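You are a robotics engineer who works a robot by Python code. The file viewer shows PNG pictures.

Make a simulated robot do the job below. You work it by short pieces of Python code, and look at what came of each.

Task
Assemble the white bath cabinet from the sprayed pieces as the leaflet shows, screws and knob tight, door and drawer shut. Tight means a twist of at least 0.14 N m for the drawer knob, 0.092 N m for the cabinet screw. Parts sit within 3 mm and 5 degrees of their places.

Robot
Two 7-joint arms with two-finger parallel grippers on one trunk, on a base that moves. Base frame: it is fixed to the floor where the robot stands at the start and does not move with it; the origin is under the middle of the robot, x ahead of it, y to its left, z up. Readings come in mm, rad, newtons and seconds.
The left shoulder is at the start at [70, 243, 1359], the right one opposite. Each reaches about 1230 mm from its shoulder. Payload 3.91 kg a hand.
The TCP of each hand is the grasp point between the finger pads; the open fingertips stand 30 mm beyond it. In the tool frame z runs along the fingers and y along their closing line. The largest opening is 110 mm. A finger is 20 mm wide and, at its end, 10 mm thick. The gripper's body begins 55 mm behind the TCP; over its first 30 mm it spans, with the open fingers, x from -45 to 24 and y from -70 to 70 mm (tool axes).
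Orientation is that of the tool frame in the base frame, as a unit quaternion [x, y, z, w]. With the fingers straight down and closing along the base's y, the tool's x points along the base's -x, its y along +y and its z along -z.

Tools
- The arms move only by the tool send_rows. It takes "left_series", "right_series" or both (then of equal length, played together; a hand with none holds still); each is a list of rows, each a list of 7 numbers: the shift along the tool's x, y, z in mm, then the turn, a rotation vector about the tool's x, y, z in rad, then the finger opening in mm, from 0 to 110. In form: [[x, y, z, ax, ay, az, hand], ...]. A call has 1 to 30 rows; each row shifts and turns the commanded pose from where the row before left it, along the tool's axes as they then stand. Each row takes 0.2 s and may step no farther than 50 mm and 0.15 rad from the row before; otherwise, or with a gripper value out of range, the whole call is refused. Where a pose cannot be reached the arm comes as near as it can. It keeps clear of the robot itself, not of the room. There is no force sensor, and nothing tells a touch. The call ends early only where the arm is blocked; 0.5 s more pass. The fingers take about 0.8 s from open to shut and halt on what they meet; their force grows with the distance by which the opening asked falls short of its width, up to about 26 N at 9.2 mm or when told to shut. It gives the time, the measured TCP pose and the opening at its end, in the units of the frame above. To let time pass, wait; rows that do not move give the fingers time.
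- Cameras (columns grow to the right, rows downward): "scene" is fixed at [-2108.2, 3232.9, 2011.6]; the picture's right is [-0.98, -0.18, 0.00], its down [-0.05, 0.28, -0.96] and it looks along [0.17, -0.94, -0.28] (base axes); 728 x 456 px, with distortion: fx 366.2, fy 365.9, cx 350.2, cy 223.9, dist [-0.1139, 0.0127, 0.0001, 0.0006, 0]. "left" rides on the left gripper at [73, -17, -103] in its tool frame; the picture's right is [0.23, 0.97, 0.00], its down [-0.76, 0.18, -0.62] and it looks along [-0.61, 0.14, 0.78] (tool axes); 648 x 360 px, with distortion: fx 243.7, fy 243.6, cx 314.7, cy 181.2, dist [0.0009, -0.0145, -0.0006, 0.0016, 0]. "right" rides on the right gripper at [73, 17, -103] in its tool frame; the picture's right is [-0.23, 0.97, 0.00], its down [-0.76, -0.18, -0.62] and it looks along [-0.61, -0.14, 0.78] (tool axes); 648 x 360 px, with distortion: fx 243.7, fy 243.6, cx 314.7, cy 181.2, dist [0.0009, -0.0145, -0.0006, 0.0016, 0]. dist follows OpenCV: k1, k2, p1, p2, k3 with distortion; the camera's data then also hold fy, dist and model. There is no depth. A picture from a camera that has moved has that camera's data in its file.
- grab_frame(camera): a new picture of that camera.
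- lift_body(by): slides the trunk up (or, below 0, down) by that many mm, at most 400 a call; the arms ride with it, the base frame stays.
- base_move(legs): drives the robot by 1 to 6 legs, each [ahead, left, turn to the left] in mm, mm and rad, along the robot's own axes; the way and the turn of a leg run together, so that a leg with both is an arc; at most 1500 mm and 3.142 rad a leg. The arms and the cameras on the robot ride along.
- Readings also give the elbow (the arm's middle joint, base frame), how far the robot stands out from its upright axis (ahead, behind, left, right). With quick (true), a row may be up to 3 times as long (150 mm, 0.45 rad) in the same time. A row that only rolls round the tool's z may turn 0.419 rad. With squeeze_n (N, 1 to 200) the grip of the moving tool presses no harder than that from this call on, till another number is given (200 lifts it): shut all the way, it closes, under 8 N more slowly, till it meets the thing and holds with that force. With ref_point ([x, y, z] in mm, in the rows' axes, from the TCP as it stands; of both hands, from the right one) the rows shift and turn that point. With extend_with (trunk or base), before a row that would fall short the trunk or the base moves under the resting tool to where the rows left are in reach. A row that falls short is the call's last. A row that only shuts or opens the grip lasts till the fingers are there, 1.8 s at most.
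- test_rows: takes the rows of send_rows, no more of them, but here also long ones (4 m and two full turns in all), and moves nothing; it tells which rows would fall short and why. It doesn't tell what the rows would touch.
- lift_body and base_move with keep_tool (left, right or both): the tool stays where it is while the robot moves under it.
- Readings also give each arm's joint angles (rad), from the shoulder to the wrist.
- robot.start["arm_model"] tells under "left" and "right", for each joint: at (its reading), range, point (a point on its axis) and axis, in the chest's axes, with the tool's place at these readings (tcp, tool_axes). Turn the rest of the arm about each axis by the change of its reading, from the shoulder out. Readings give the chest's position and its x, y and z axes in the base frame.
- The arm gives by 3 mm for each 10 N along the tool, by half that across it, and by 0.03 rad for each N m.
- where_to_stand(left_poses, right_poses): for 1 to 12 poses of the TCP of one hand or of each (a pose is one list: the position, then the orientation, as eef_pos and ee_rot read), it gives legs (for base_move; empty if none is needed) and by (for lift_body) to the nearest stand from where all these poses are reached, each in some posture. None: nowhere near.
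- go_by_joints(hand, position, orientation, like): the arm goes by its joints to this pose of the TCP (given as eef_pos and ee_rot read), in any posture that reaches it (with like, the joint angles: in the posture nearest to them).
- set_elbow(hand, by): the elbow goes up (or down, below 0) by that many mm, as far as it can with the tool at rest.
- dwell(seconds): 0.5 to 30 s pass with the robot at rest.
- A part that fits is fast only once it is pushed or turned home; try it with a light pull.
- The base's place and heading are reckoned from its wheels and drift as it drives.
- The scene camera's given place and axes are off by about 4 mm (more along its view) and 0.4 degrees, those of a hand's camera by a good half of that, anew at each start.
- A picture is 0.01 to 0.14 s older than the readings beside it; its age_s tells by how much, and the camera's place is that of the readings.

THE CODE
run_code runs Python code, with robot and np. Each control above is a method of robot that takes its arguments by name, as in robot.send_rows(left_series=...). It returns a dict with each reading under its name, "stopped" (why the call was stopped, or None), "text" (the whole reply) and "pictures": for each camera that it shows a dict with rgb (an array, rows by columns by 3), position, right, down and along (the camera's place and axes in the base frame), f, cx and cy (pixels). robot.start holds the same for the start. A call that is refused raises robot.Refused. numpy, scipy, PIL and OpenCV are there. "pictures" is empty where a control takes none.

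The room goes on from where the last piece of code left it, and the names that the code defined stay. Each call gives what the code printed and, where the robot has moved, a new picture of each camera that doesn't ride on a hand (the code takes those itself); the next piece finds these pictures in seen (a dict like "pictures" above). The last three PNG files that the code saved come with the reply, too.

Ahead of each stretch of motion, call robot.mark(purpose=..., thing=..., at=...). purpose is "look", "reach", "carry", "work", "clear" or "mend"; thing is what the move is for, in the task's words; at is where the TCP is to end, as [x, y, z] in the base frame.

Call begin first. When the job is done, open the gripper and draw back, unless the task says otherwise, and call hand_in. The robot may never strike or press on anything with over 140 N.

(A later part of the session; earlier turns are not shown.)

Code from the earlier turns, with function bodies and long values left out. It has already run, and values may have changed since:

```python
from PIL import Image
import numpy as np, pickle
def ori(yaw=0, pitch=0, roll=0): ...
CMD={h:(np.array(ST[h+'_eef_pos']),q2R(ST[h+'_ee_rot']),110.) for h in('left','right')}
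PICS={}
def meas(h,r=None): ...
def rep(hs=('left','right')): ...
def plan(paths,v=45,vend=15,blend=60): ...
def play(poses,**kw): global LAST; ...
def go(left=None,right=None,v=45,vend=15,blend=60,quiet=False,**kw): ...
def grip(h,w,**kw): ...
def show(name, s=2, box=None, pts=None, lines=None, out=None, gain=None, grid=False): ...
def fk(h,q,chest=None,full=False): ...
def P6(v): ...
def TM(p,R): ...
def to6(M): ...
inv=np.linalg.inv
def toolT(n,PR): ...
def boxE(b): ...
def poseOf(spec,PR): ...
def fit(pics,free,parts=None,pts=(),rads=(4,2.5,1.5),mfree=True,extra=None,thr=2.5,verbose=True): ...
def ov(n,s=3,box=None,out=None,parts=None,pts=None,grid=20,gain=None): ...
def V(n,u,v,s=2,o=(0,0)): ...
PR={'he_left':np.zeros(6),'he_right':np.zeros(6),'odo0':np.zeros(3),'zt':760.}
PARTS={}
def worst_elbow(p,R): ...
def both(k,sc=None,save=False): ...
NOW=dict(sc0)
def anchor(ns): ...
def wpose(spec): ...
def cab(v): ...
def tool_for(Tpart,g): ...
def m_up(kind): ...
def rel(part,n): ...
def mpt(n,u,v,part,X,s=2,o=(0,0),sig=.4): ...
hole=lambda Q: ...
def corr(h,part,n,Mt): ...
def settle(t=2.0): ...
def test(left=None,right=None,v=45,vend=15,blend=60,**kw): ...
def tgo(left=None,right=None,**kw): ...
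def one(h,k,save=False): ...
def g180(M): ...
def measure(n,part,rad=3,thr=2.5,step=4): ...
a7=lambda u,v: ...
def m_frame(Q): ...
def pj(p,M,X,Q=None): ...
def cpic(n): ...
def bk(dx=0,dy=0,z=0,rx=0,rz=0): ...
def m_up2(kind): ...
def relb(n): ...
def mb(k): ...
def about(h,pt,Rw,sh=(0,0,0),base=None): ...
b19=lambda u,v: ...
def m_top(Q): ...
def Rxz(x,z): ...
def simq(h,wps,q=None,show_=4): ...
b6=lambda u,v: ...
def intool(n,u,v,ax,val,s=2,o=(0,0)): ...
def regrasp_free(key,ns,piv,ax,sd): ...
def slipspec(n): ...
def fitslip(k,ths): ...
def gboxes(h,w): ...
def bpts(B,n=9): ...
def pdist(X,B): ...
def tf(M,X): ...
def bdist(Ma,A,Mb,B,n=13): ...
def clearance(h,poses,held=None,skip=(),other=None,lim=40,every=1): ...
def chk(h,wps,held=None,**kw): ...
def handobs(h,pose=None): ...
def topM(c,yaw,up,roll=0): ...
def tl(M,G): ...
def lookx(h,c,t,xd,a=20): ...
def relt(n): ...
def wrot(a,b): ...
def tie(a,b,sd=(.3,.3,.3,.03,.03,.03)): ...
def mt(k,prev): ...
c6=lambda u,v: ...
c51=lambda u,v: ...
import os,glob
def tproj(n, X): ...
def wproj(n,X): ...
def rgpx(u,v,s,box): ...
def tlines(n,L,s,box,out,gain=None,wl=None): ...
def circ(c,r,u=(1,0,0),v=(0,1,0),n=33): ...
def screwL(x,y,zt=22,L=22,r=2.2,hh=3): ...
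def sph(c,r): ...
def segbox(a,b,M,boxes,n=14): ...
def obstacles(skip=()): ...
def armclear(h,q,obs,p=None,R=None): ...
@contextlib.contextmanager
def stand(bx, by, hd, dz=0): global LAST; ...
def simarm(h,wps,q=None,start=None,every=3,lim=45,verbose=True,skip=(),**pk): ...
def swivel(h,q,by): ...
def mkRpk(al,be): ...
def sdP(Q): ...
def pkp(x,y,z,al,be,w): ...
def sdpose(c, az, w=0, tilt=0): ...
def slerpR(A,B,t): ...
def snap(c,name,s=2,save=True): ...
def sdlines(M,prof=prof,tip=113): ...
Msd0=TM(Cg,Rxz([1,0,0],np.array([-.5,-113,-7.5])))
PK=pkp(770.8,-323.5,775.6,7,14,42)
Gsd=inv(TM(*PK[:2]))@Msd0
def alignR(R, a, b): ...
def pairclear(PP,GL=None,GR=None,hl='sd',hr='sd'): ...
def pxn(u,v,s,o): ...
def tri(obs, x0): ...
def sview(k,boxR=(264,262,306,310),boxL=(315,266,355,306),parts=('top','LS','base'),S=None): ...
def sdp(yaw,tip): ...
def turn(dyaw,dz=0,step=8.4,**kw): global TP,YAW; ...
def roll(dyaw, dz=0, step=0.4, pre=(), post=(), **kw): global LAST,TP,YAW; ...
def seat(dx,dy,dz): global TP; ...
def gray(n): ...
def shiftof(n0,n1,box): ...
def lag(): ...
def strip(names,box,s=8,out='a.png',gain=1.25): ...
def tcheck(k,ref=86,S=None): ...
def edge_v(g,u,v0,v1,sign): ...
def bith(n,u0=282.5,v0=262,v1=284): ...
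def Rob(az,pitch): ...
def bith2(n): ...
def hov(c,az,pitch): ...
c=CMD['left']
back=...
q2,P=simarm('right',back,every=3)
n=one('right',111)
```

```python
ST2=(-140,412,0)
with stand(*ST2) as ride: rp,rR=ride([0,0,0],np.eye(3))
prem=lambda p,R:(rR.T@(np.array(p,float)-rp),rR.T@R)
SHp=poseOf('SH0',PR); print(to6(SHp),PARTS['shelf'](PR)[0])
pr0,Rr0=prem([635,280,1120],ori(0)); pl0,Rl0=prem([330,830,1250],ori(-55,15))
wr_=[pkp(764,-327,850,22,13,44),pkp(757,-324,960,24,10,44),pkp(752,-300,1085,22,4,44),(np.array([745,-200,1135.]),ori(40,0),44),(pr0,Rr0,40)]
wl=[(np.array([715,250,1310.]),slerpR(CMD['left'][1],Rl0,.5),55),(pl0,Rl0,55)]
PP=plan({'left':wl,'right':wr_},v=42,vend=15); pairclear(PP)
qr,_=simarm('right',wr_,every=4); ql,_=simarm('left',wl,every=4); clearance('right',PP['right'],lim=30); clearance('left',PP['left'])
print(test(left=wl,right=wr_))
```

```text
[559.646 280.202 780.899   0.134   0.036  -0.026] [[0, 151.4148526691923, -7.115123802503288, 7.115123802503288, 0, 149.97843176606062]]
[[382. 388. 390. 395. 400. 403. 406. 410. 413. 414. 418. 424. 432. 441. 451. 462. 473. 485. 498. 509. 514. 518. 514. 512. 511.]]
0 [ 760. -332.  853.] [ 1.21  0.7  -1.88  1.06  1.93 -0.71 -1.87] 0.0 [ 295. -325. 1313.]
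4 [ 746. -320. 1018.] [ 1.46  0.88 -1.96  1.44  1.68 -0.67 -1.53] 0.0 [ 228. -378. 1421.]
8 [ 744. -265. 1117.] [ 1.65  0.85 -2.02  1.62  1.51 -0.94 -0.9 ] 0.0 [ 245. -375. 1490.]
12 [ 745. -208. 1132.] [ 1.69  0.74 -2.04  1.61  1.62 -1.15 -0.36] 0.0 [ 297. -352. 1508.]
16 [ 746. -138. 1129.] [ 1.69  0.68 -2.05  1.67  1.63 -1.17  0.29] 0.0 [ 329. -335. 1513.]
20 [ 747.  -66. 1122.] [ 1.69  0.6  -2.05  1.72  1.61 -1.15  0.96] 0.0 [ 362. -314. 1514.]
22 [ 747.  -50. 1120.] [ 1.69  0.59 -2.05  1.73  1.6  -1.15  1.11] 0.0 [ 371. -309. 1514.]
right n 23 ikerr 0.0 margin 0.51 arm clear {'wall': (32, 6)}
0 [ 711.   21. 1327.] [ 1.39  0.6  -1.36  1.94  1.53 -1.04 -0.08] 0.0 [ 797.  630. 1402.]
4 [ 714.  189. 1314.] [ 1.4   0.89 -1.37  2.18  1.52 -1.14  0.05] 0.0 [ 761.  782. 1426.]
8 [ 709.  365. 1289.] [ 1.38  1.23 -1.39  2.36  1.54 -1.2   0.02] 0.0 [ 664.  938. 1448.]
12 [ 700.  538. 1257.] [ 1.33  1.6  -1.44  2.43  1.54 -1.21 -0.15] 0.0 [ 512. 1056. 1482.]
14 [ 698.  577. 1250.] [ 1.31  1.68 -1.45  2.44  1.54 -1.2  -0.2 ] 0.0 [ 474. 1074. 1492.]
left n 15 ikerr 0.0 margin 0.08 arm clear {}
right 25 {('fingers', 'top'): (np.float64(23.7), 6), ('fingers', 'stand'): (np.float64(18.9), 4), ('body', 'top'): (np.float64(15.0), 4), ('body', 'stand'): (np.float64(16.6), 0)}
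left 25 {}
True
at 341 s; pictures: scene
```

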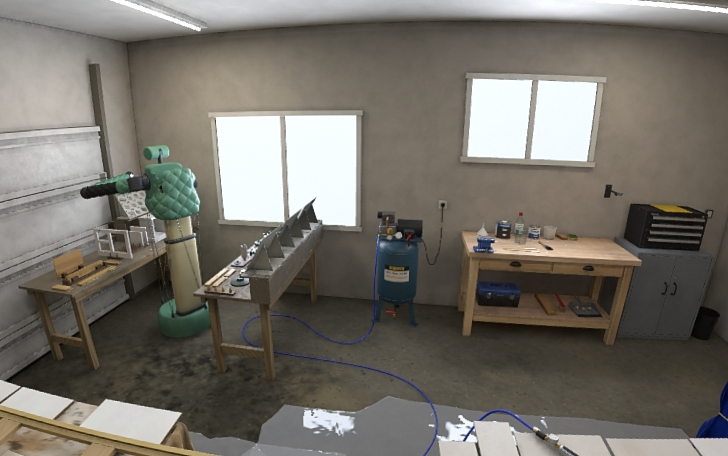

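```python
pl0,Rl0=prem([410,810,1200],ori(-55,8))
wl=[(np.array([735,250,1290.]),slerpR(CMD['left'][1],Rl0,.5),55),(pl0,Rl0,55)]
robot.mark(purpose='reach',thing='shelf',at=[635,280,911])
if tgo(left=wl,right=wr_,v=42,vend=15):
    settle(); ns=both(112); show('L112',s=2,out='b.png')
    pre={h:TM(*meas(h)[:2]) for h in CMD}
    LAST=robot.base_move(legs=[[-237.5,-30.3,0.427]]); print(LAST['text'])
    settle()
    for h in CMD:
        M=TM(*meas(h)[:2])@inv(pre[h])@TM(*CMD[h][:2]); CMD[h]=(M[:3,3].copy(),M[:3,:3].copy(),CMD[h][2])
    PR['odo3']=PR['odo2'].copy(); CUR_ODO='odo3'
    ns=both(113); ov('R113',s=2,out='a.png'); ov('L113',s=2,out='c.png')
```

```text
left pos [ 764.1  530.7 1198.3] err [ 2.   4.9 -1.7] rot err deg [-0.3  -0.07  0.53] w 54.7 j [1.278, 1.457, -1.473, 2.304, 1.419, -1.302, -0.091] elb [572.3, 1026.4, 1458.3]
right pos [ 751.6  -45.9 1119.4] err [ 4.2  3.9 -0.6] rot err deg [-0.29  0.3   0.68] w 41.3 j [1.714, 0.585, -2.089, 1.747, 1.611, -1.121, 1.107] elb [369.6, -301.7, 1530.2]
t 347.6 stopped None trunk [-924.0, 16.0] base [96.7, 391.4, -0.427]
t: 350.0
left_eef_pos: [410.5, 811.5, 1197.1]
left_ee_rot: [0.462, 0.884, -0.032, 0.064]
left_width: 54.7
left_joint angles: [1.278, 1.457, -1.473, 2.304, 1.419, -1.302, -0.093]
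left_elbow: [34.1, 1186.7, 1460.7]
right_eef_pos: [632.0, 278.2, 1121.0]
right_ee_rot: [-0.001, 1.0, -0.002, -0.002]
right_width: 41.3
right_joint angles: [1.714, 0.583, -2.089, 1.747, 1.611, -1.121, 1.107]
right_elbow: [386.2, -109.1, 1529.8]
trunk travel left (down, up): [-928.0, 12.0]
robot x, y, heading: [-142.0, 409.8, -0.018]
stands out: [837.0, 270.0, 864.0, 606.0]
chest position: [-130.0, 416.5, 1482.2]
chest axes: [[0.9998, -0.0164, -0.0064], [0.0164, 0.9999, -0.0023], [0.0064, 0.0022, 1.0]]
at 350 s; pictures: scene, b.png, a.png, c.png
```

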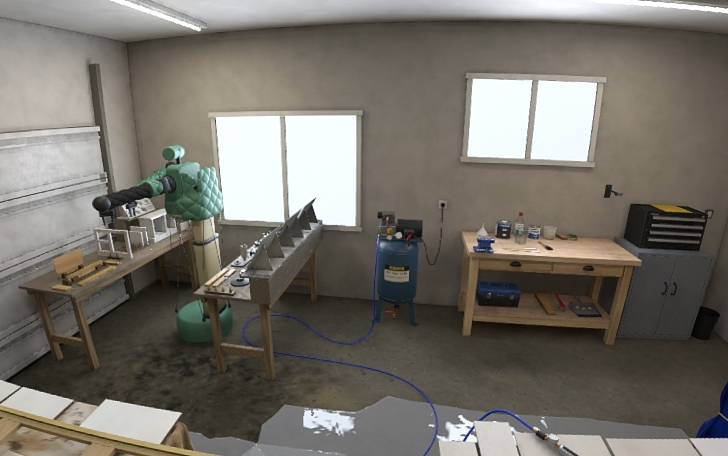

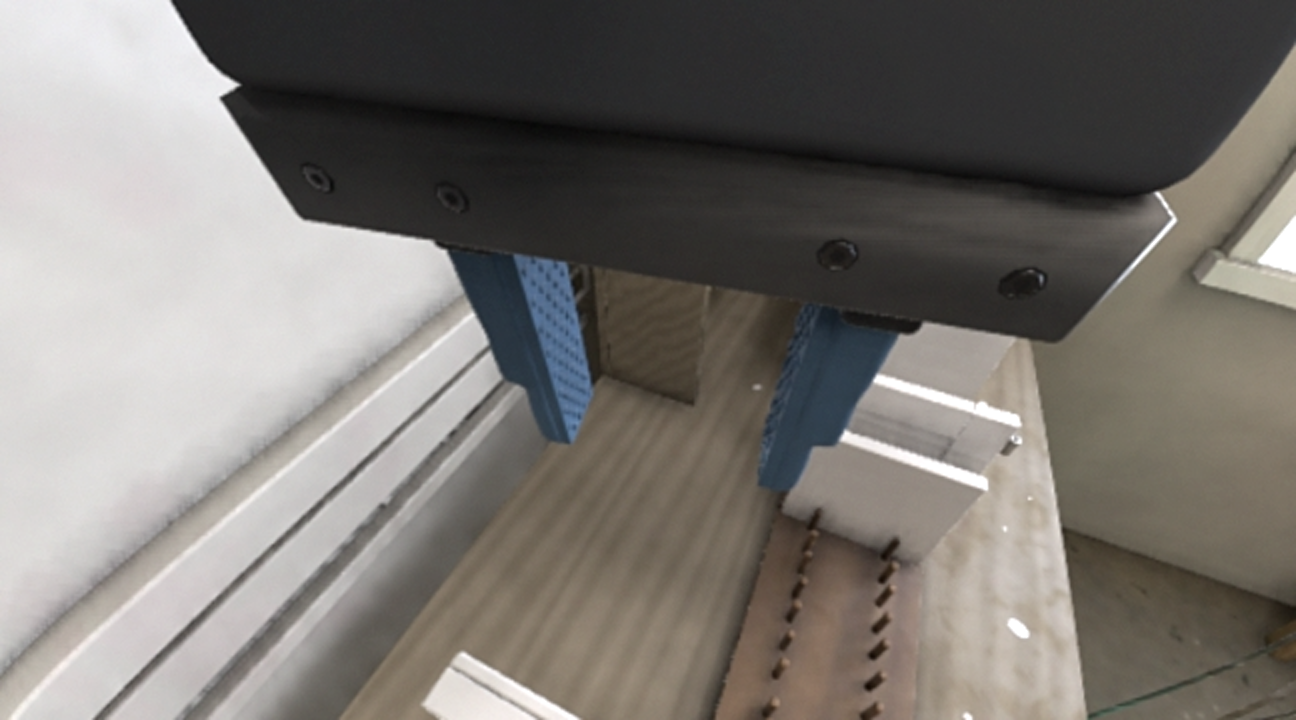

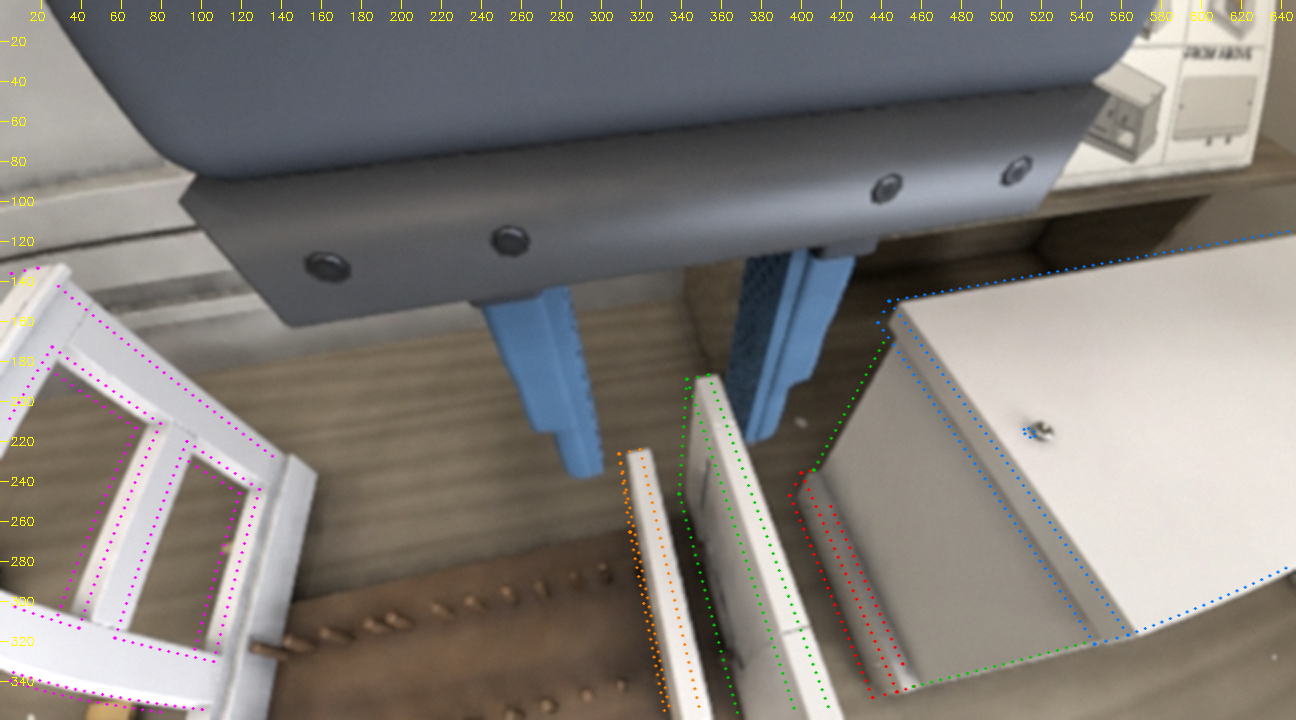

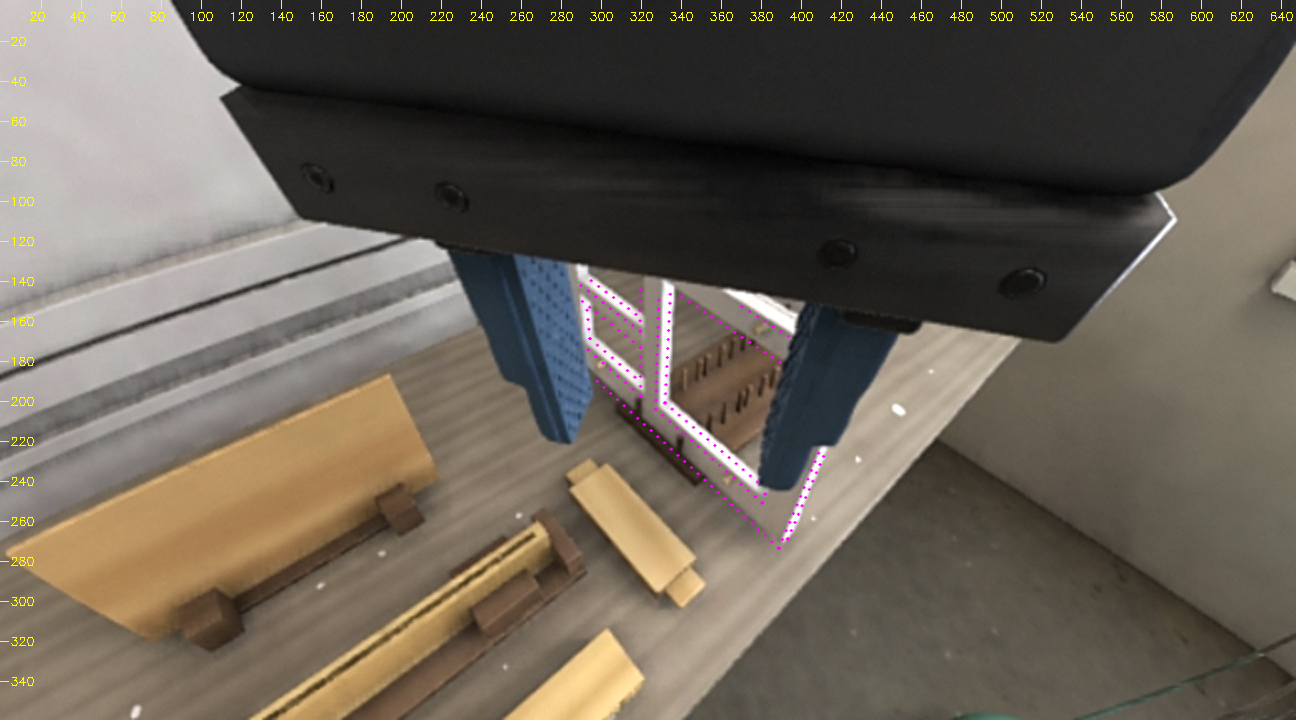

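```python
PR['base_old']=PR['base0'].copy()
fit(ns,{'odo3':np.array([10,10,1.])},parts=['shelf','door0','frame'],rads=(9,6,3,1.5))
pics=['L95','R95','L96','R96','L107','R110','R111','L112','R112','R113','L113','L104','L106','L101']
fit(pics,{'odo3':np.array([3,3,.3]),'base0':np.array([3,3,.01,.01,.01,1.])},parts=['shelf','door0','frame','top','base','LS','RS','holder'],rads=(4,2.5,1.5))
print(PR['base0'],PR['base_old'],PR['cTP'],PR['cDV'],PR['cRS'])
ov('R113',s=2,out='a.png')
print({k:round(float(PR[k]),2) for k in ['bW','bD','bH','s0','s1','sw','syL','syM','syR','sD','sH','dD','g0','g1','gz0','gz1','gd','hx','shA','shB','shT','bkW','bkT','bkH']})
for k in('DV','RS','back'): print(k,np.round(PARTS[k](PR)[0],1).tolist())
```

```text
L113 frame:196/0.14 pts [0.1, 0.1, 0.1] m [-0.09  0.28 -0.72 -0.17  0.03  0.02]
R113 shelf:97/0.27 door0:120/0.08 frame:293/0.22 pts [0.3] m [ 0.19 -0.14 -0.75  0.01 -0.11 -0.04]
  odo3 [-0.97  2.28 -0.  ] +- [1.26 1.31 0.1 ]
L95 base:45/0.36 LS:19/0.43 door0:3/0.37 top:135/0.23 pts [0.2] m [-0.78 -0.73  0.29  0.03  0.28  0.05]
R95 frame:168/0.38 top:129/0.18 pts [] m [-0.86 -0.4  -0.07  0.01 -0.04  0.04]
L96 base:54/0.41 RS:10/0.42 top:114/0.11 pts [0.3, 0.1, 0.1] m [-1.29  0.37  0.09 -0.09  0.14  0.09]
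R96 top:170/0.31 pts [] m [ 0.35  0.59  0.06  0.21 -0.06  0.  ]
L107 top:70/0.10 pts [] m [ 0.74 -0.4   1.17 -0.02  0.06  0.  ]
R110 base:78/0.45 pts [] m [-1.09 -0.64  0.41  0.04  0.05 -0.08]
R111 base:78/0.24 pts [0.4] m [-1.48 -1.51  0.7  -0.02 -0.05 -0.14]
L112 LS:6/0.40 shelf:71/0.17 door0:43/0.09 frame:8/0.08 pts [0.1, 0.4] m [-0.69 -1.18 -0.62  0.    0.13  0.12]
R112 top:123/0.09 pts [0.1] m [-1.21 -0.16  0.8  -0.11 -0.12 -0.12]
R113 base:60/0.36 LS:42/0.14 shelf:97/0.26 door0:120/0.09 frame:293/0.23 top:180/0.21 pts [0.3] m [ 0.16 -0.17 -0.86  0.02 -0.08 -0.04]
L113 frame:196/0.14 pts [0.1, 0.1, 0.1] m [-0.08  0.24 -0.72 -0.17  0.03  0.03]
L104 base:62/0.33 RS:10/0.41 top:117/0.13 holder:21/0.10 pts [0.3, 0.1] m [-1.5  -1.58 -0.04 -0.07  0.08  0.05]
L106 top:101/0.07 holder:27/0.41 pts [] m [-1.3   0.07  0.29  0.02 -0.09  0.09]
L101 base:42/0.25 shelf:21/0.08 door0:31/0.26 frame:208/0.17 top:175/0.16 pts [0.2, 0.1, 0.2, 0.1, 0.1, 0.1] m [-0.04 -0.69  0.55 -0.08  0.01  0.1 ]
  odo3 [-0.82  2.22  0.01] +- [1.11 1.16 0.09]
  base0 [545.87 -72.6  814.05  -0.    -0.     0.09] +- [0.14 0.13 0.01 0.01 0.01 0.03]
[545.87  -72.602 814.051  -0.001  -0.      0.09 ] [546.002 -72.714 814.051   0.      0.     -0.063] [ -0.4  -0.2 200.4   0.    0.    0. ] [ -0.424 -19.885  -0.591   0.13   -0.026   0.077] [  -0.211 -179.319   -0.434   -0.061    0.065    0.085]
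{'bW': 399.91, 'bD': 169.69, 'bH': 50.5, 's0': 14.33, 's1': 134.62, 'sw': 15.64, 'syL': 179.6, 'syM': -19.99, 'syR': -179.43, 'sD': 169.85, 'sH': 200.91, 'dD': 149.73, 'g0': 151.32, 'g1': 157.92, 'gz0': 90.0, 'gz1': 105.0, 'gd': 5.0, 'hx': 79.42, 'shA': 151.41, 'shB': 149.98, 'shT': 14.23, 'bkW': 353.27, 'bkT': 5.99, 'bkH': 198.57}
DV [[0.0, 149.7, -7.5, 7.5, 0.0, 200.9], [15.3, 134.4, -7.2, 7.2, -6.2, 207.1], [15.0, 134.7, -7.5, 7.5, -5.9, 206.8]]
RS [[0.0, 151.3, -7.5, 7.5, 0.0, 200.9], [157.9, 169.9, -7.5, 7.5, 0.0, 200.9], [150.3, 158.9, -7.5, 2.5, 0.0, 200.9], [15.3, 134.4, -7.2, 7.2, -6.2, 207.1], [15.0, 134.7, -7.5, 7.5, -5.9, 206.8]]
back [[0.0, 353.3, -3.0, 3.0, 0.0, 198.6]]
at 350 s; pictures: a.png
```

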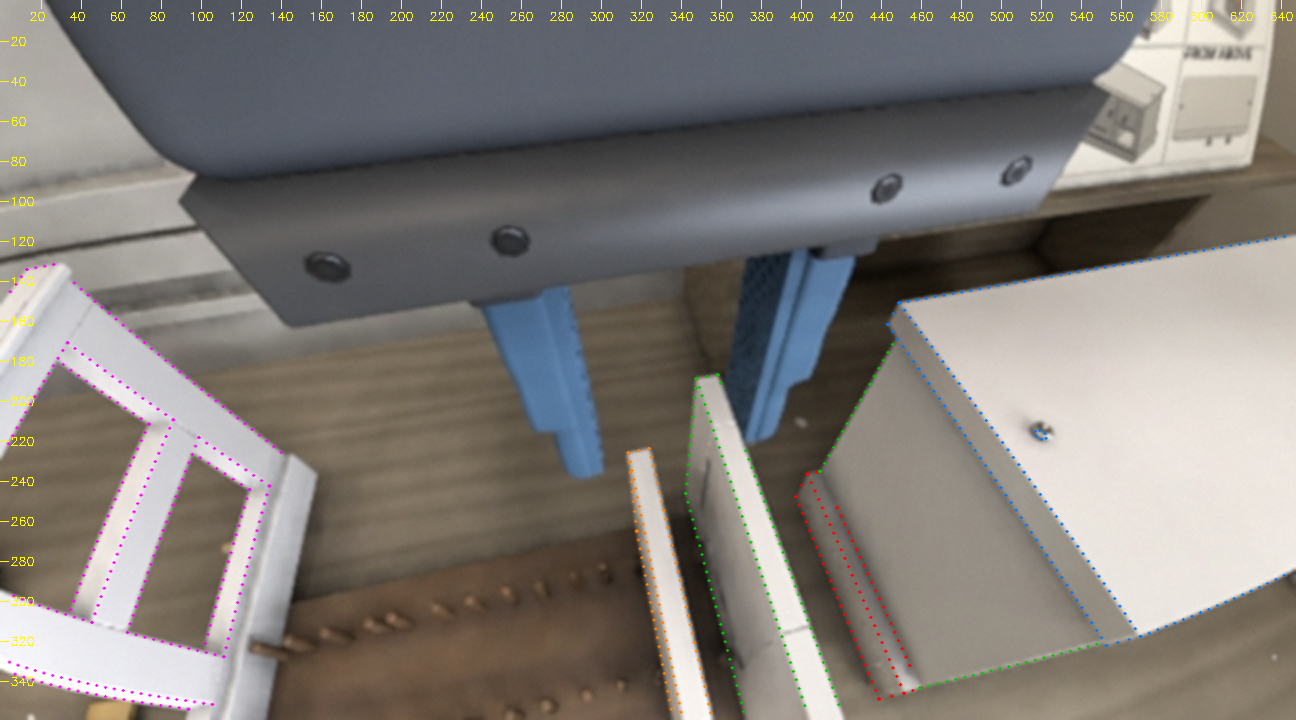

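```python
anchor(ns)
SHp=poseOf('SH0',PR); pg=tf(SHp,np.array([[PR['shA']/2,0,PR['shB']-10]]))[0]; print(pg)
wps=[(pg+[0,0,70],ori(0),32),(pg,ori(0),30)]
chk('right',wps)
robot.mark(purpose='reach',thing='shelf',at=pg.tolist())
go(right=wps,v=45,vend=10)
settle(); n=one('right',114); fit([n],{},parts=['shelf','door0','frame','top','LS','base']); print(to6(toolT(n,PR))); ov(n,s=2,out='a.png')
```

```text
left true-cmd [-2.49  7.51  1.37] [-0.22 -0.42  0.59]
right true-cmd [ 1.29  8.08 -0.18] [-0.51 -0.19  0.68]
[635.442 279.841 920.829]
right 7 {('fingers', 'shelf'): (np.float64(7.8), 6), ('fingers', 'door0'): (np.float64(14.1), 4), ('body', 'door0'): (np.float64(12.6), 6)}
right pos [637.3 276.1 917.3] err [ 1.9 -3.7 -3.5] rot err deg [-0.11  0.46  0.11] w 30.5 j [1.463, 0.49, -2.149, 1.538, 1.477, -0.941, 1.087] elb [409.7, -64.3, 1411.4]
t 352.7 stopped None trunk [-928.0, 12.0] base [-141.7, 409.8, -0.02]
R114 shelf:150/0.34 door0:127/0.54 frame:28/0.26 pts [] m [-0.74  0.13  0.19 -0.02 -0.27  0.15]
[ 634.874  278.558  918.298    0.011 -179.91     0.275]
at 353 s; pictures: scene, a.png
```

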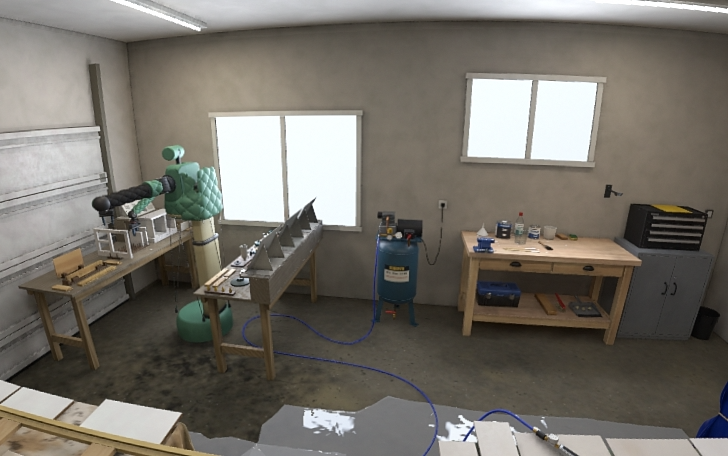

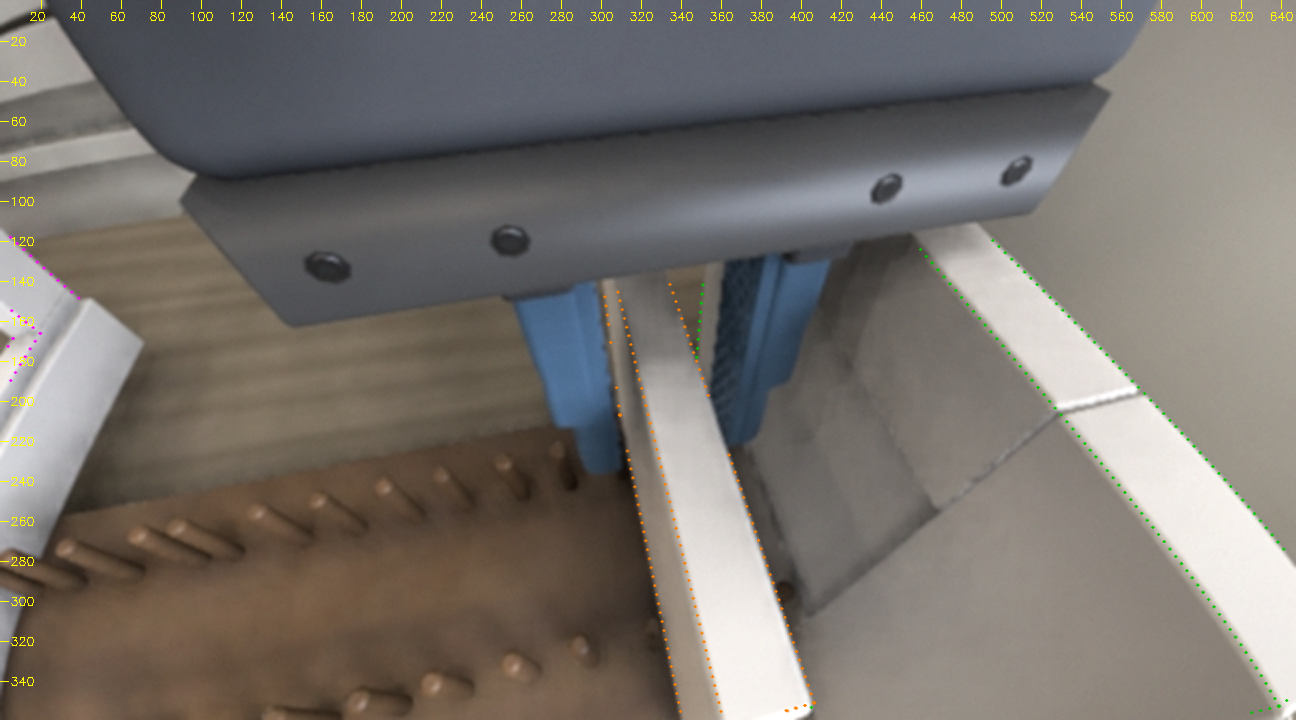

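```python
anchor([n])
play({'right':[(np.array([635.4,280.5,919.0]),ori(0),24)]}); grip('right',0)
settle(1.5)
PR['gSH']=to6(inv(TM(*CMD['right'][:2]))@SHp); NOW['shelf']=('held','right','gSH'); G=P6(PR['gSH']); print(PR['gSH'])
# target: shelf z (up in the rack) -> cabinet -x; shelf x -> +-y
yc=(PR['cDV'][1]-7.5+PR['cRS'][1]+7.5)/2; print(yc)
def shelfT(sgn,dx=0,zc=97.2):
    R=np.c_[[0,sgn,0],np.cross([-1,0,0],[0,sgn,0]),[-1,0,0]]
    return cab([0,0,0])@TM(np.array([PR['shB']+dx,yc-sgn*PR['shA']/2,zc]),R)
for sgn in(1,-1):
    p,R=tl(shelfT(sgn,-158),G); print('=====',sgn,p.round(),R.round(2).tolist())
    p0=CMD['right'][0]
    wps=[(p0+[0,0,70],ori(0),0),(np.array([560,280,1030.]),slerpR(ori(0),R,.08),0),(np.array([420,200,1060.]),slerpR(ori(0),R,.35),0),(np.array([360,-20,990.]),slerpR(ori(0),R,.75),0),(p+[-25,15,5],R,0),(p,R,0),(p+[158,0,0],R,0)]
    q,P=simarm('right',wps,every=3); clearance('right',P[:-4],held=('shelf',G))
```

```text
right true-cmd [-0.57 -1.28 -2.53] [-0.18  0.09  0.01]
right pos [637.8 278.  918.2] err [ 2.4 -2.5 -0.8] rot err deg [0.11 0.23 0.11] w 14.7 j [1.473, 0.485, -2.159, 1.539, 1.484, -0.929, 1.093] elb [412.0, -64.2, 1413.9]
t 354.5 stopped None trunk [-928.0, 12.0] base [-141.7, 409.7, -0.02]
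[  75.754   -0.298  138.101    0.04  -179.964    0.21 ]
-99.6018132649112
===== 1 [ 400. -172.  911.] [[0.0, 0.0, 1.0], [-1.0, -0.0, 0.0], [0.0, -1.0, 0.0]]
0 [635. 280. 937.] [ 1.48  0.47 -2.15  1.53  1.5  -0.95  1.08] 0.0 [ 413.  -59. 1419.]
3 [ 567.  277. 1024.] [ 1.64  0.54 -2.2   1.84  1.32 -1.05  1.27] 0.0 [ 400.  -93. 1493.]
6 [ 464.  225. 1051.] [ 1.72  0.6  -2.35  2.18  0.87 -1.25  1.47] 0.0 [ 381. -122. 1527.]
9 [ 405.  143. 1042.] [ 1.71  0.68 -2.56  2.34  0.39 -1.48  1.46] 0.0 [ 354. -162. 1511.]
12 [ 376.   39. 1009.] [ 1.49  1.   -2.56  2.31 -0.25 -1.56  1.12] 0.0 [ 223. -282. 1428.]
15 [365. -65. 966.] [ 1.34  1.2  -2.56  2.12 -0.82 -1.43  1.03] 0.0 [ 120. -331. 1403.]
18 [ 389. -166.  913.] [ 1.23  1.18 -2.56  1.77 -1.19 -1.44  1.17] 0.0 [ 118. -328. 1379.]
21 [ 518. -172.  911.] [ 1.27  1.07 -2.48  1.6  -1.08 -1.3   1.24] 0.0 [ 178. -298. 1371.]
23 [ 558. -172.  911.] [ 1.27  1.02 -2.47  1.54 -1.05 -1.26  1.26] 0.0 [ 198. -286. 1367.]
right n 24 ikerr 0.0 margin 0.01 arm clear {}
right 20 {('shelf', 'DV'): (np.float64(-3.6), 19), ('shelf', 'RS'): (np.float64(-3.7), 19), ('shelf', 'LS'): (np.float64(4.2), 10), ('shelf', 'top'): (np.float64(34.2), 10), ('shelf', 'door0'): (np.float64(-6.8), 5), ('fingers', 'door0'): (np.float64(30.3), 0), ('shelf', 'rack'): (np.float64(-4.5), 0), ('body', 'door0'): (np.float64(28.3), 0), ('shelf', 'table'): (np.float64(37.4), 0)}
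===== -1 [ 400. -172.  912.] [[-0.0, 0.0, 1.0], [1.0, 0.0, 0.0], [-0.0, 1.0, -0.0]]
0 [635. 280. 937.] [ 1.48  0.47 -2.15  1.53  1.5  -0.95  1.08] 0.0 [ 413.  -59. 1419.]
3 [ 567.  277. 1024.] [ 1.59  0.63 -2.14  1.85  1.34 -0.92  1.38] 0.0 [ 377. -132. 1472.]
6 [ 464.  225. 1050.] [ 1.48  0.94 -2.06  2.2   0.78 -0.85  1.88] 0.0 [ 261. -255. 1434.]
9 [ 405.  143. 1042.] [ 1.21  1.23 -1.95  2.33  0.17 -0.71  2.3 ] 0.0 [ 110. -334. 1396.]
12 [ 376.   39. 1009.] [ 0.44  1.41 -1.33  2.25 -0.63 -0.57  2.99] 0.1 [ -22. -360. 1374.]
15 [365. -65. 966.] [-0.65  0.76  0.08  2.06 -0.92 -0.08  2.98] 0.0 [-286. -202. 1149.]
18 [ 389. -166.  914.] [-0.44  0.3   0.38  1.78 -0.82  0.33  2.8 ] 0.0 [-264.   -1. 1004.]
21 [ 518. -172.  912.] [-0.21  0.38  0.26  1.6  -0.85  0.26  2.82] 0.0 [-148.  -38.  987.]
23 [ 558. -172.  912.] [-0.14  0.39  0.22  1.54 -0.86  0.25  2.83] 0.0 [-110.  -43.  985.]
right n 24 ikerr 0.1 margin 0.01 arm clear {}
right 20 {('shelf', 'DV'): (np.float64(-3.6), 19), ('shelf', 'RS'): (np.float64(-3.7), 19), ('shelf', 'LS'): (np.float64(4.7), 10), ('shelf', 'top'): (np.float64(29.0), 9), ('shelf', 'door0'): (np.float64(-7.1), 6), ('fingers', 'door0'): (np.float64(30.3), 0), ('shelf', 'rack'): (np.float64(-4.5), 0), ('body', 'door0'): (np.float64(28.3), 0), ('shelf', 'table'): (np.float64(37.3), 0)}
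at 355 s; pictures: scene
```

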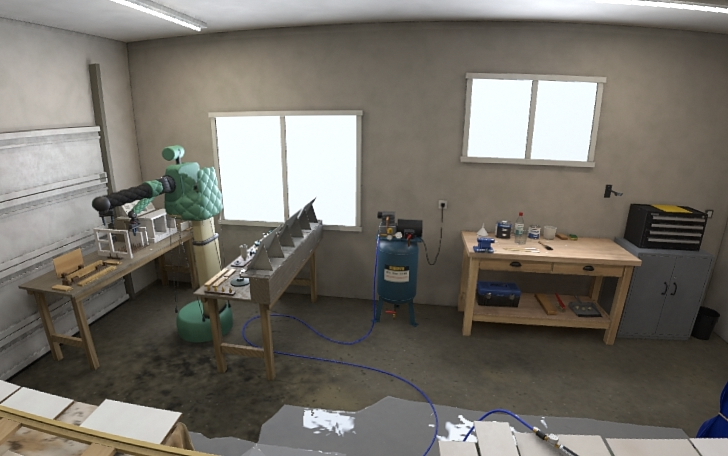

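```python
q=np.array(LAST['right_joint angles'])
p,R=tl(shelfT(1,-160),G)
p0=CMD['right'][0]
wS=[(p0+[0,0,75],ori(0),0),(np.array([460,283,1005.]),slerpR(ori(0),R,.03),0),(np.array([385,200,1000.]),slerpR(ori(0),R,.2),0),(np.array([345,0,960.]),slerpR(ori(0),R,.7),0),(p+[-35,12,4],R,0),(p,R,0)]
for dn in(0,-160,-260):
    qs=swivel('right',q,dn) if dn else q; print('=====',dn,qs.round(2),fk('right',qs,full=True)[2][3].round(),{k:round(v) for k,v in armclear('right',qs,obstacles()).items() if v<80})
    q2,P=simarm('right',wS,q=qs,every=4); 
    q3,_=simarm('right',[(p+[160,0,0],R,0)],q=q2,start=wS[-1],every=100)
clearance('right',P,held=('shelf',G))
```

```text
===== 0 [ 1.47  0.48 -2.16  1.54  1.48 -0.93  1.09] [ 410.  -65. 1415.] {}
0 [635. 280. 937.] [ 1.48  0.47 -2.15  1.53  1.5  -0.95  1.08] 0.0 [ 413.  -60. 1419.]
4 [ 511.  282. 1002.] [ 1.59  0.58 -2.2   1.92  1.32 -1.01  1.37] 0.0 [ 390. -111. 1472.]
8 [387. 191. 997.] [ 1.63  0.68 -2.41  2.26  0.74 -1.24  1.57] 0.0 [ 356. -161. 1480.]
12 [363.  88. 978.] [ 1.52  0.84 -2.56  2.31  0.12 -1.52  1.39] 0.0 [ 295. -225. 1434.]
16 [348. -20. 954.] [ 1.33  1.1  -2.56  2.19 -0.59 -1.52  1.08] 0.0 [ 164. -310. 1390.]
20 [ 364. -154.  916.] [ 1.22  1.21 -2.56  1.83 -1.18 -1.45  1.14] 0.0 [ 105. -333. 1380.]
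22 [ 398. -172.  911.] [ 1.22  1.18 -2.54  1.75 -1.19 -1.42  1.18] 0.0 [ 118. -327. 1378.]
right n 23 ikerr 0.0 margin 0.01 arm clear {}
0 [ 414. -172.  911.] [ 1.23  1.17 -2.53  1.73 -1.17 -1.4   1.19] 0.0 [ 125. -324. 1377.]
5 [ 558. -172.  911.] [ 1.27  1.03 -2.46  1.54 -1.06 -1.26  1.26] 0.0 [ 196. -287. 1366.]
right n 6 ikerr 0.0 margin 0.03 arm clear {}
===== -160 [ 1.06  0.59 -1.53  1.54  1.15 -1.31  0.98] [ 333. -107. 1255.] {'top': 79}
0 [635. 280. 937.] [ 1.07  0.57 -1.53  1.53  1.16 -1.33  0.98] 0.0 [ 339. -101. 1259.]
4 [ 511.  282. 1002.] [ 1.08  0.71 -1.55  1.92  1.09 -1.44  1.2 ] 0.0 [ 304. -163. 1281.]
8 [387. 191. 997.] [ 1.07  0.91 -1.75  2.26  0.62 -1.55  1.2 ] 0.0 [ 233. -240. 1303.]
12 [363.  88. 978.] [ 1.06  1.07 -1.98  2.31  0.   -1.54  1.01] 0.0 [ 165. -293. 1327.]
16 [348. -20. 954.] [ 1.03  1.23 -2.18  2.19 -0.66 -1.41  0.94] 0.0 [  88. -333. 1356.]
20 [ 364. -154.  916.] [ 1.01  1.28 -2.28  1.83 -1.25 -1.35  1.1 ] 0.0 [  58. -344. 1366.]
22 [ 398. -172.  911.] [ 1.03  1.26 -2.27  1.75 -1.26 -1.32  1.14] 0.0 [  72. -339. 1362.]
right n 23 ikerr 0.0 margin 0.2 arm clear {}
0 [ 414. -172.  911.] [ 1.04  1.24 -2.26  1.73 -1.25 -1.3   1.15] 0.0 [  79. -337. 1361.]
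5 [ 558. -172.  911.] [ 1.11  1.1  -2.2   1.54 -1.15 -1.16  1.2 ] 0.0 [ 152. -304. 1342.]
right n 6 ikerr 0.0 margin 0.3 arm clear {}
===== -260 [ 0.79  0.53 -1.12  1.54  0.92 -1.53  0.85] [ 277.  -81. 1155.] {'LS': 74, 'top': 54}
0 [635. 280. 937.] [ 0.81  0.52 -1.12  1.53  0.93 -1.55  0.85] 0.0 [ 285.  -75. 1158.]
4 [ 511.  282. 1002.] [ 0.75  0.65 -1.13  1.92  0.91 -1.68  1.04] 0.0 [ 241. -137. 1164.]
8 [387. 191. 997.] [ 0.69  0.9  -1.31  2.26  0.51 -1.68  0.98] 0.0 [ 158. -236. 1206.]
12 [363.  88. 978.] [ 0.65  1.1  -1.52  2.31 -0.06 -1.53  0.8 ] 0.0 [  88. -300. 1263.]
16 [348. -20. 954.] [ 0.58  1.28 -1.66  2.19 -0.7  -1.31  0.81] 0.0 [  20. -340. 1321.]
20 [ 364. -154.  916.] [ 0.56  1.34 -1.73  1.83 -1.34 -1.22  1.06] 0.0 [  -2. -350. 1343.]
22 [ 398. -172.  911.] [ 0.59  1.31 -1.72  1.75 -1.36 -1.18  1.1 ] 0.0 [   9. -347. 1335.]
right n 23 ikerr 0.0 margin 0.2 arm clear {}
0 [ 414. -172.  911.] [ 0.6   1.3  -1.71  1.73 -1.35 -1.16  1.11] 0.0 [  15. -344. 1332.]
5 [ 558. -172.  911.] [ 0.72  1.16 -1.65  1.54 -1.29 -0.98  1.13] 0.0 [  80. -316. 1294.]
right n 6 ikerr 0.0 margin 0.78 arm clear {}
right 23 {('shelf', 'DV'): (np.float64(9.6), 22), ('shelf', 'RS'): (np.float64(9.9), 22), ('shelf', 'door0'): (np.float64(23.1), 6), ('fingers', 'door0'): (np.float64(30.3), 0), ('shelf', 'rack'): (np.float64(-4.5), 0), ('body', 'door0'): (np.float64(28.5), 0), ('shelf', 'table'): (np.float64(37.6), 0)}
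at 355 s; pictures: none, as the robot has not moved
```

```python
robot.mark(purpose='carry',thing='shelf',at=(p+[160,0,0]).tolist())
LAST=robot.set_elbow(hand='right',by=-160); rep(['right'])
wS[-1]=(p+[-5,0,0],R,0)
tgo(right=wS,v=42,vend=10)
settle(); n=one('right',115); ov(n,s=2,out='a.png'); show(n,s=2,out='b.png')
```

```text
right pos [638.1 278.4 918.2] err [ 2.7 -2.1 -0.8] rot err deg [0.11 0.23 0.  ] w 14.7 j [1.072, 0.583, -1.548, 1.536, 1.152, -1.306, 0.986] elb [335.5, -104.5, 1255.2]
t 356.4 stopped None trunk [-928.0, 12.0] base [-141.7, 409.7, -0.02]
right pos [ 396.4 -173.7  909.5] err [ 3.5 -1.2 -1.1] rot err deg [ 0.14  0.48 -0.13] w 14.7 j [0.901, 1.297, -2.101, 1.768, -1.297, -1.272, 1.129] elb [44.5, -344.2, 1357.2]
t 362.3 stopped None trunk [-928.0, 12.0] base [-141.7, 409.7, -0.02]
at 362 s; pictures: scene, a.png, b.png
```

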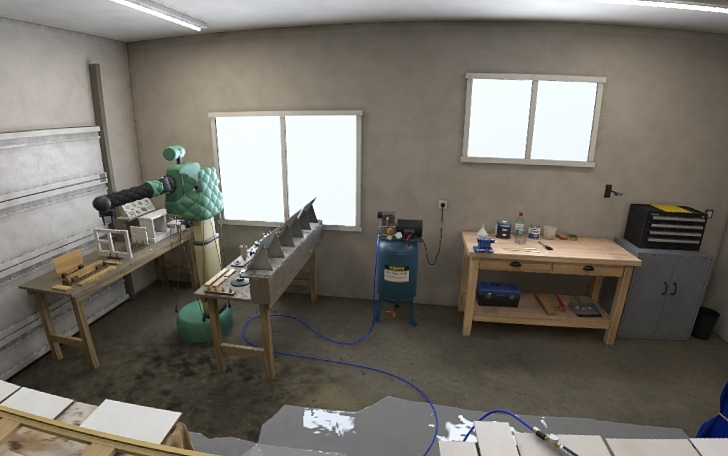

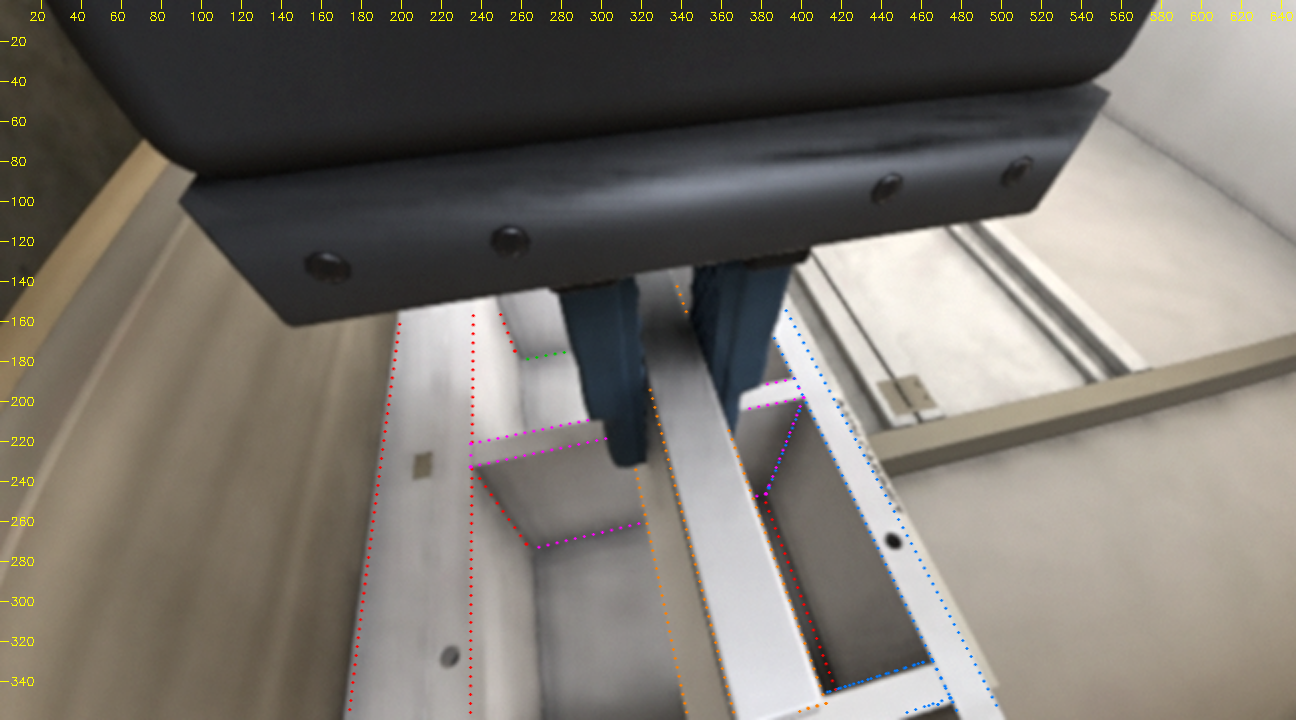

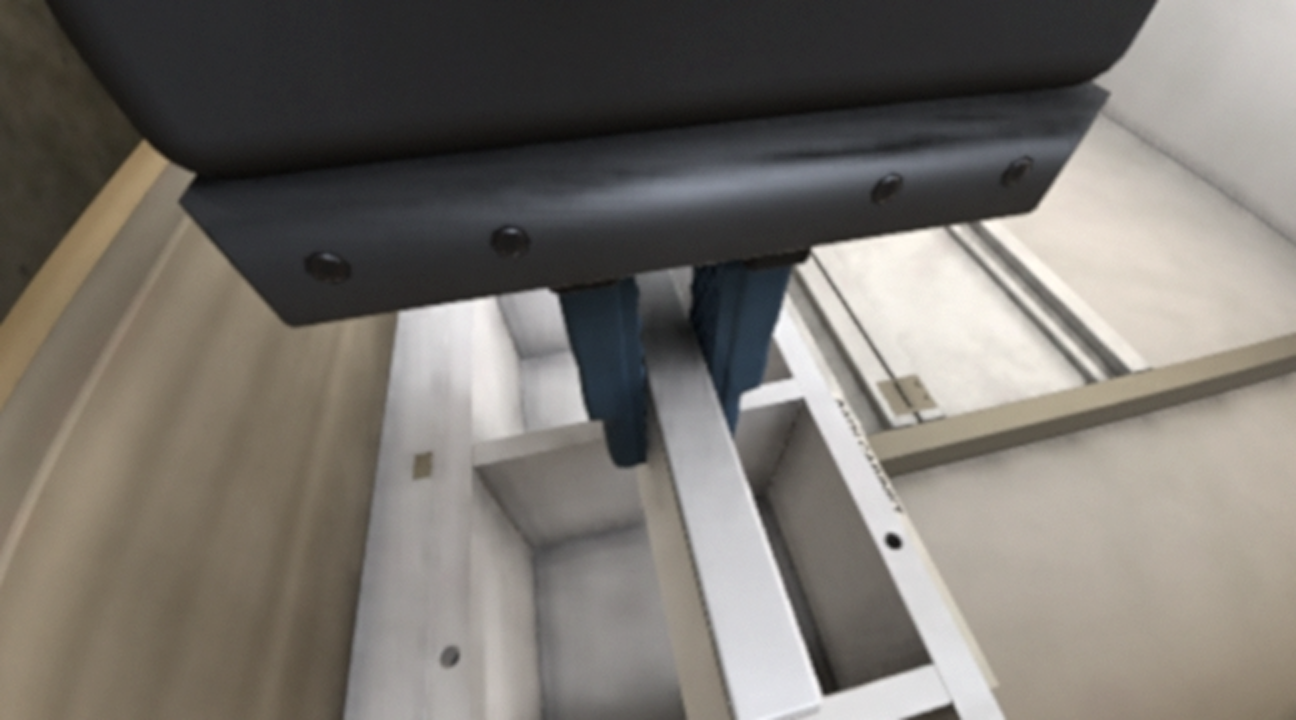

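```python
def groovepts(key,side,z0=90,z1=105,gd=4):
    M=P6(PR['base_old'])@P6(PR[key]); s=side
    return [tf(M,np.array([[0,s*7.5,z0-12],[0,s*7.5,z0],[0,s*(7.5-gd),z0],[0,s*(7.5-gd),z1],[0,s*7.5,z1],[0,s*7.5,z1+12]])),tf(M,np.array([[0,s*7.5,z0],[149,s*7.5,z0]])),tf(M,np.array([[0,s*7.5,z1],[149,s*7.5,z1]]))]
for key,side in(('cDV',-1),('cRS',1)):
    X=groovepts(key,side)[0][2:4].mean(0)
    for n in PICS:
        if n[0]=='S' or int(n[1:])<24: continue
        pp=V(n,0,0)[0]; d=X-pp['position']
        if d@pp['along']<40: continue
        uv=wproj(n,X)[0]
        lim=165-(uv[0]-145)*.155 if n[0]=='R' else 108+(uv[0]-150)*.165
        if 5<uv[0]<643 and max(lim,0)<uv[1]<355 and pp['position'][0]<560: print(key,n,uv.round(),round(np.linalg.norm(d)),pp['position'].round())
```

```text
cDV R31 [252. 180.] 623 [ 557.  506. 1069.]
cDV L40 [142. 168.] 673 [382. 556. 939.]
cDV L41 [ 15. 153.] 677 [370. 556. 961.]
cDV L46 [518. 175.] 713 [334. 583. 966.]
cDV L47 [433. 178.] 421 [ 416.  291. 1012.]
cDV L48 [434. 178.] 422 [ 416.  293. 1011.]
cDV L49 [433. 178.] 421 [ 416.  292. 1012.]
cDV L50 [433. 178.] 421 [ 416.  292. 1012.]
cDV L55 [433. 178.] 422 [ 416.  292. 1012.]
cDV L56 [433. 178.] 421 [ 416.  292. 1012.]
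cDV L62 [433. 178.] 421 [ 416.  292. 1012.]
cDV R62 [547. 310.] 352 [ 550.  126. 1183.]
cDV R63 [554. 310.] 343 [ 552.  125. 1173.]
cDV L64 [433. 178.] 422 [ 416.  292. 1013.]
cDV R64 [557. 308.] 342 [ 552.  126. 1171.]
cDV L99 [212. 316.] 445 [ 557. -282. 1314.]
cDV L101 [213. 317.] 443 [ 556. -282. 1313.]
cDV L103 [213. 316.] 441 [ 555. -282. 1311.]
cDV R113 [633. 284.] 505 [ 556.  299. 1225.]
cDV R115 [319. 213.] 295 [ 292. -245.  893.]
cRS R24 [637. 197.] 691 [ 560.  401. 1146.]
cRS R26 [558. 304.] 268 [ 549.  -72. 1113.]
cRS R27 [558. 302.] 264 [ 548.  -73. 1108.]
cRS R28 [558. 302.] 264 [ 547.  -75. 1111.]
cRS R29 [568. 300.] 257 [ 548.  -75. 1100.]
cRS R30 [492. 182.] 787 [ 557.  506. 1134.]
cRS L40 [465. 191.] 821 [382. 556. 939.]
cRS L41 [191. 165.] 825 [370. 556. 961.]
cRS L42 [116. 155.] 826 [359. 555. 958.]
cRS L43 [ 84. 148.] 827 [358. 555. 968.]
cRS L47 [420. 153.] 564 [ 416.  291. 1012.]
cRS L48 [421. 153.] 565 [ 416.  293. 1011.]
cRS L49 [421. 153.] 564 [ 416.  292. 1012.]
cRS L50 [421. 153.] 565 [ 416.  292. 1012.]
cRS L55 [421. 153.] 565 [ 416.  292. 1012.]
cRS L56 [421. 153.] 565 [ 416.  292. 1012.]
cRS L62 [420. 153.] 565 [ 416.  292. 1012.]
cRS L64 [420. 153.] 565 [ 416.  292. 1013.]
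at 362 s; pictures: none, as the robot has not moved
```

```python
def wimg(n,box,s,wl,gain=None):
    tlines(n,[],s,box,'_t.png',wl=wl,gain=gain); return np.array(Image.open('_t.png'))
a=wimg('R27',(520,260,600,340),8,groovepts('cRS',1)); show('R27',s=8,box=(520,260,600,340),out='_t.png'); b=np.array(Image.open('_t.png'))
c=wimg('L50',(400,140,450,190),13,groovepts('cRS',1)+groovepts('cDV',-1),gain=1.8)[:640,:640]; show('L50',s=13,box=(400,140,450,190),out='_t.png',gain=1.8); d=np.array(Image.open('_t.png'))[:640,:640]
Image.fromarray(np.vstack([np.hstack([a,b]),np.hstack([c,d])])).save('a.png')
a=wimg('L101',(185,290,245,350),10,groovepts('cDV',-1)); show('L101',s=10,box=(185,290,245,350),out='_t.png'); b=np.array(Image.open('_t.png'))
Image.fromarray(np.hstack([a,b])).save('b.png')
os.remove('_t.png')
```

```text
at 362 s; pictures: a.png, b.png
```

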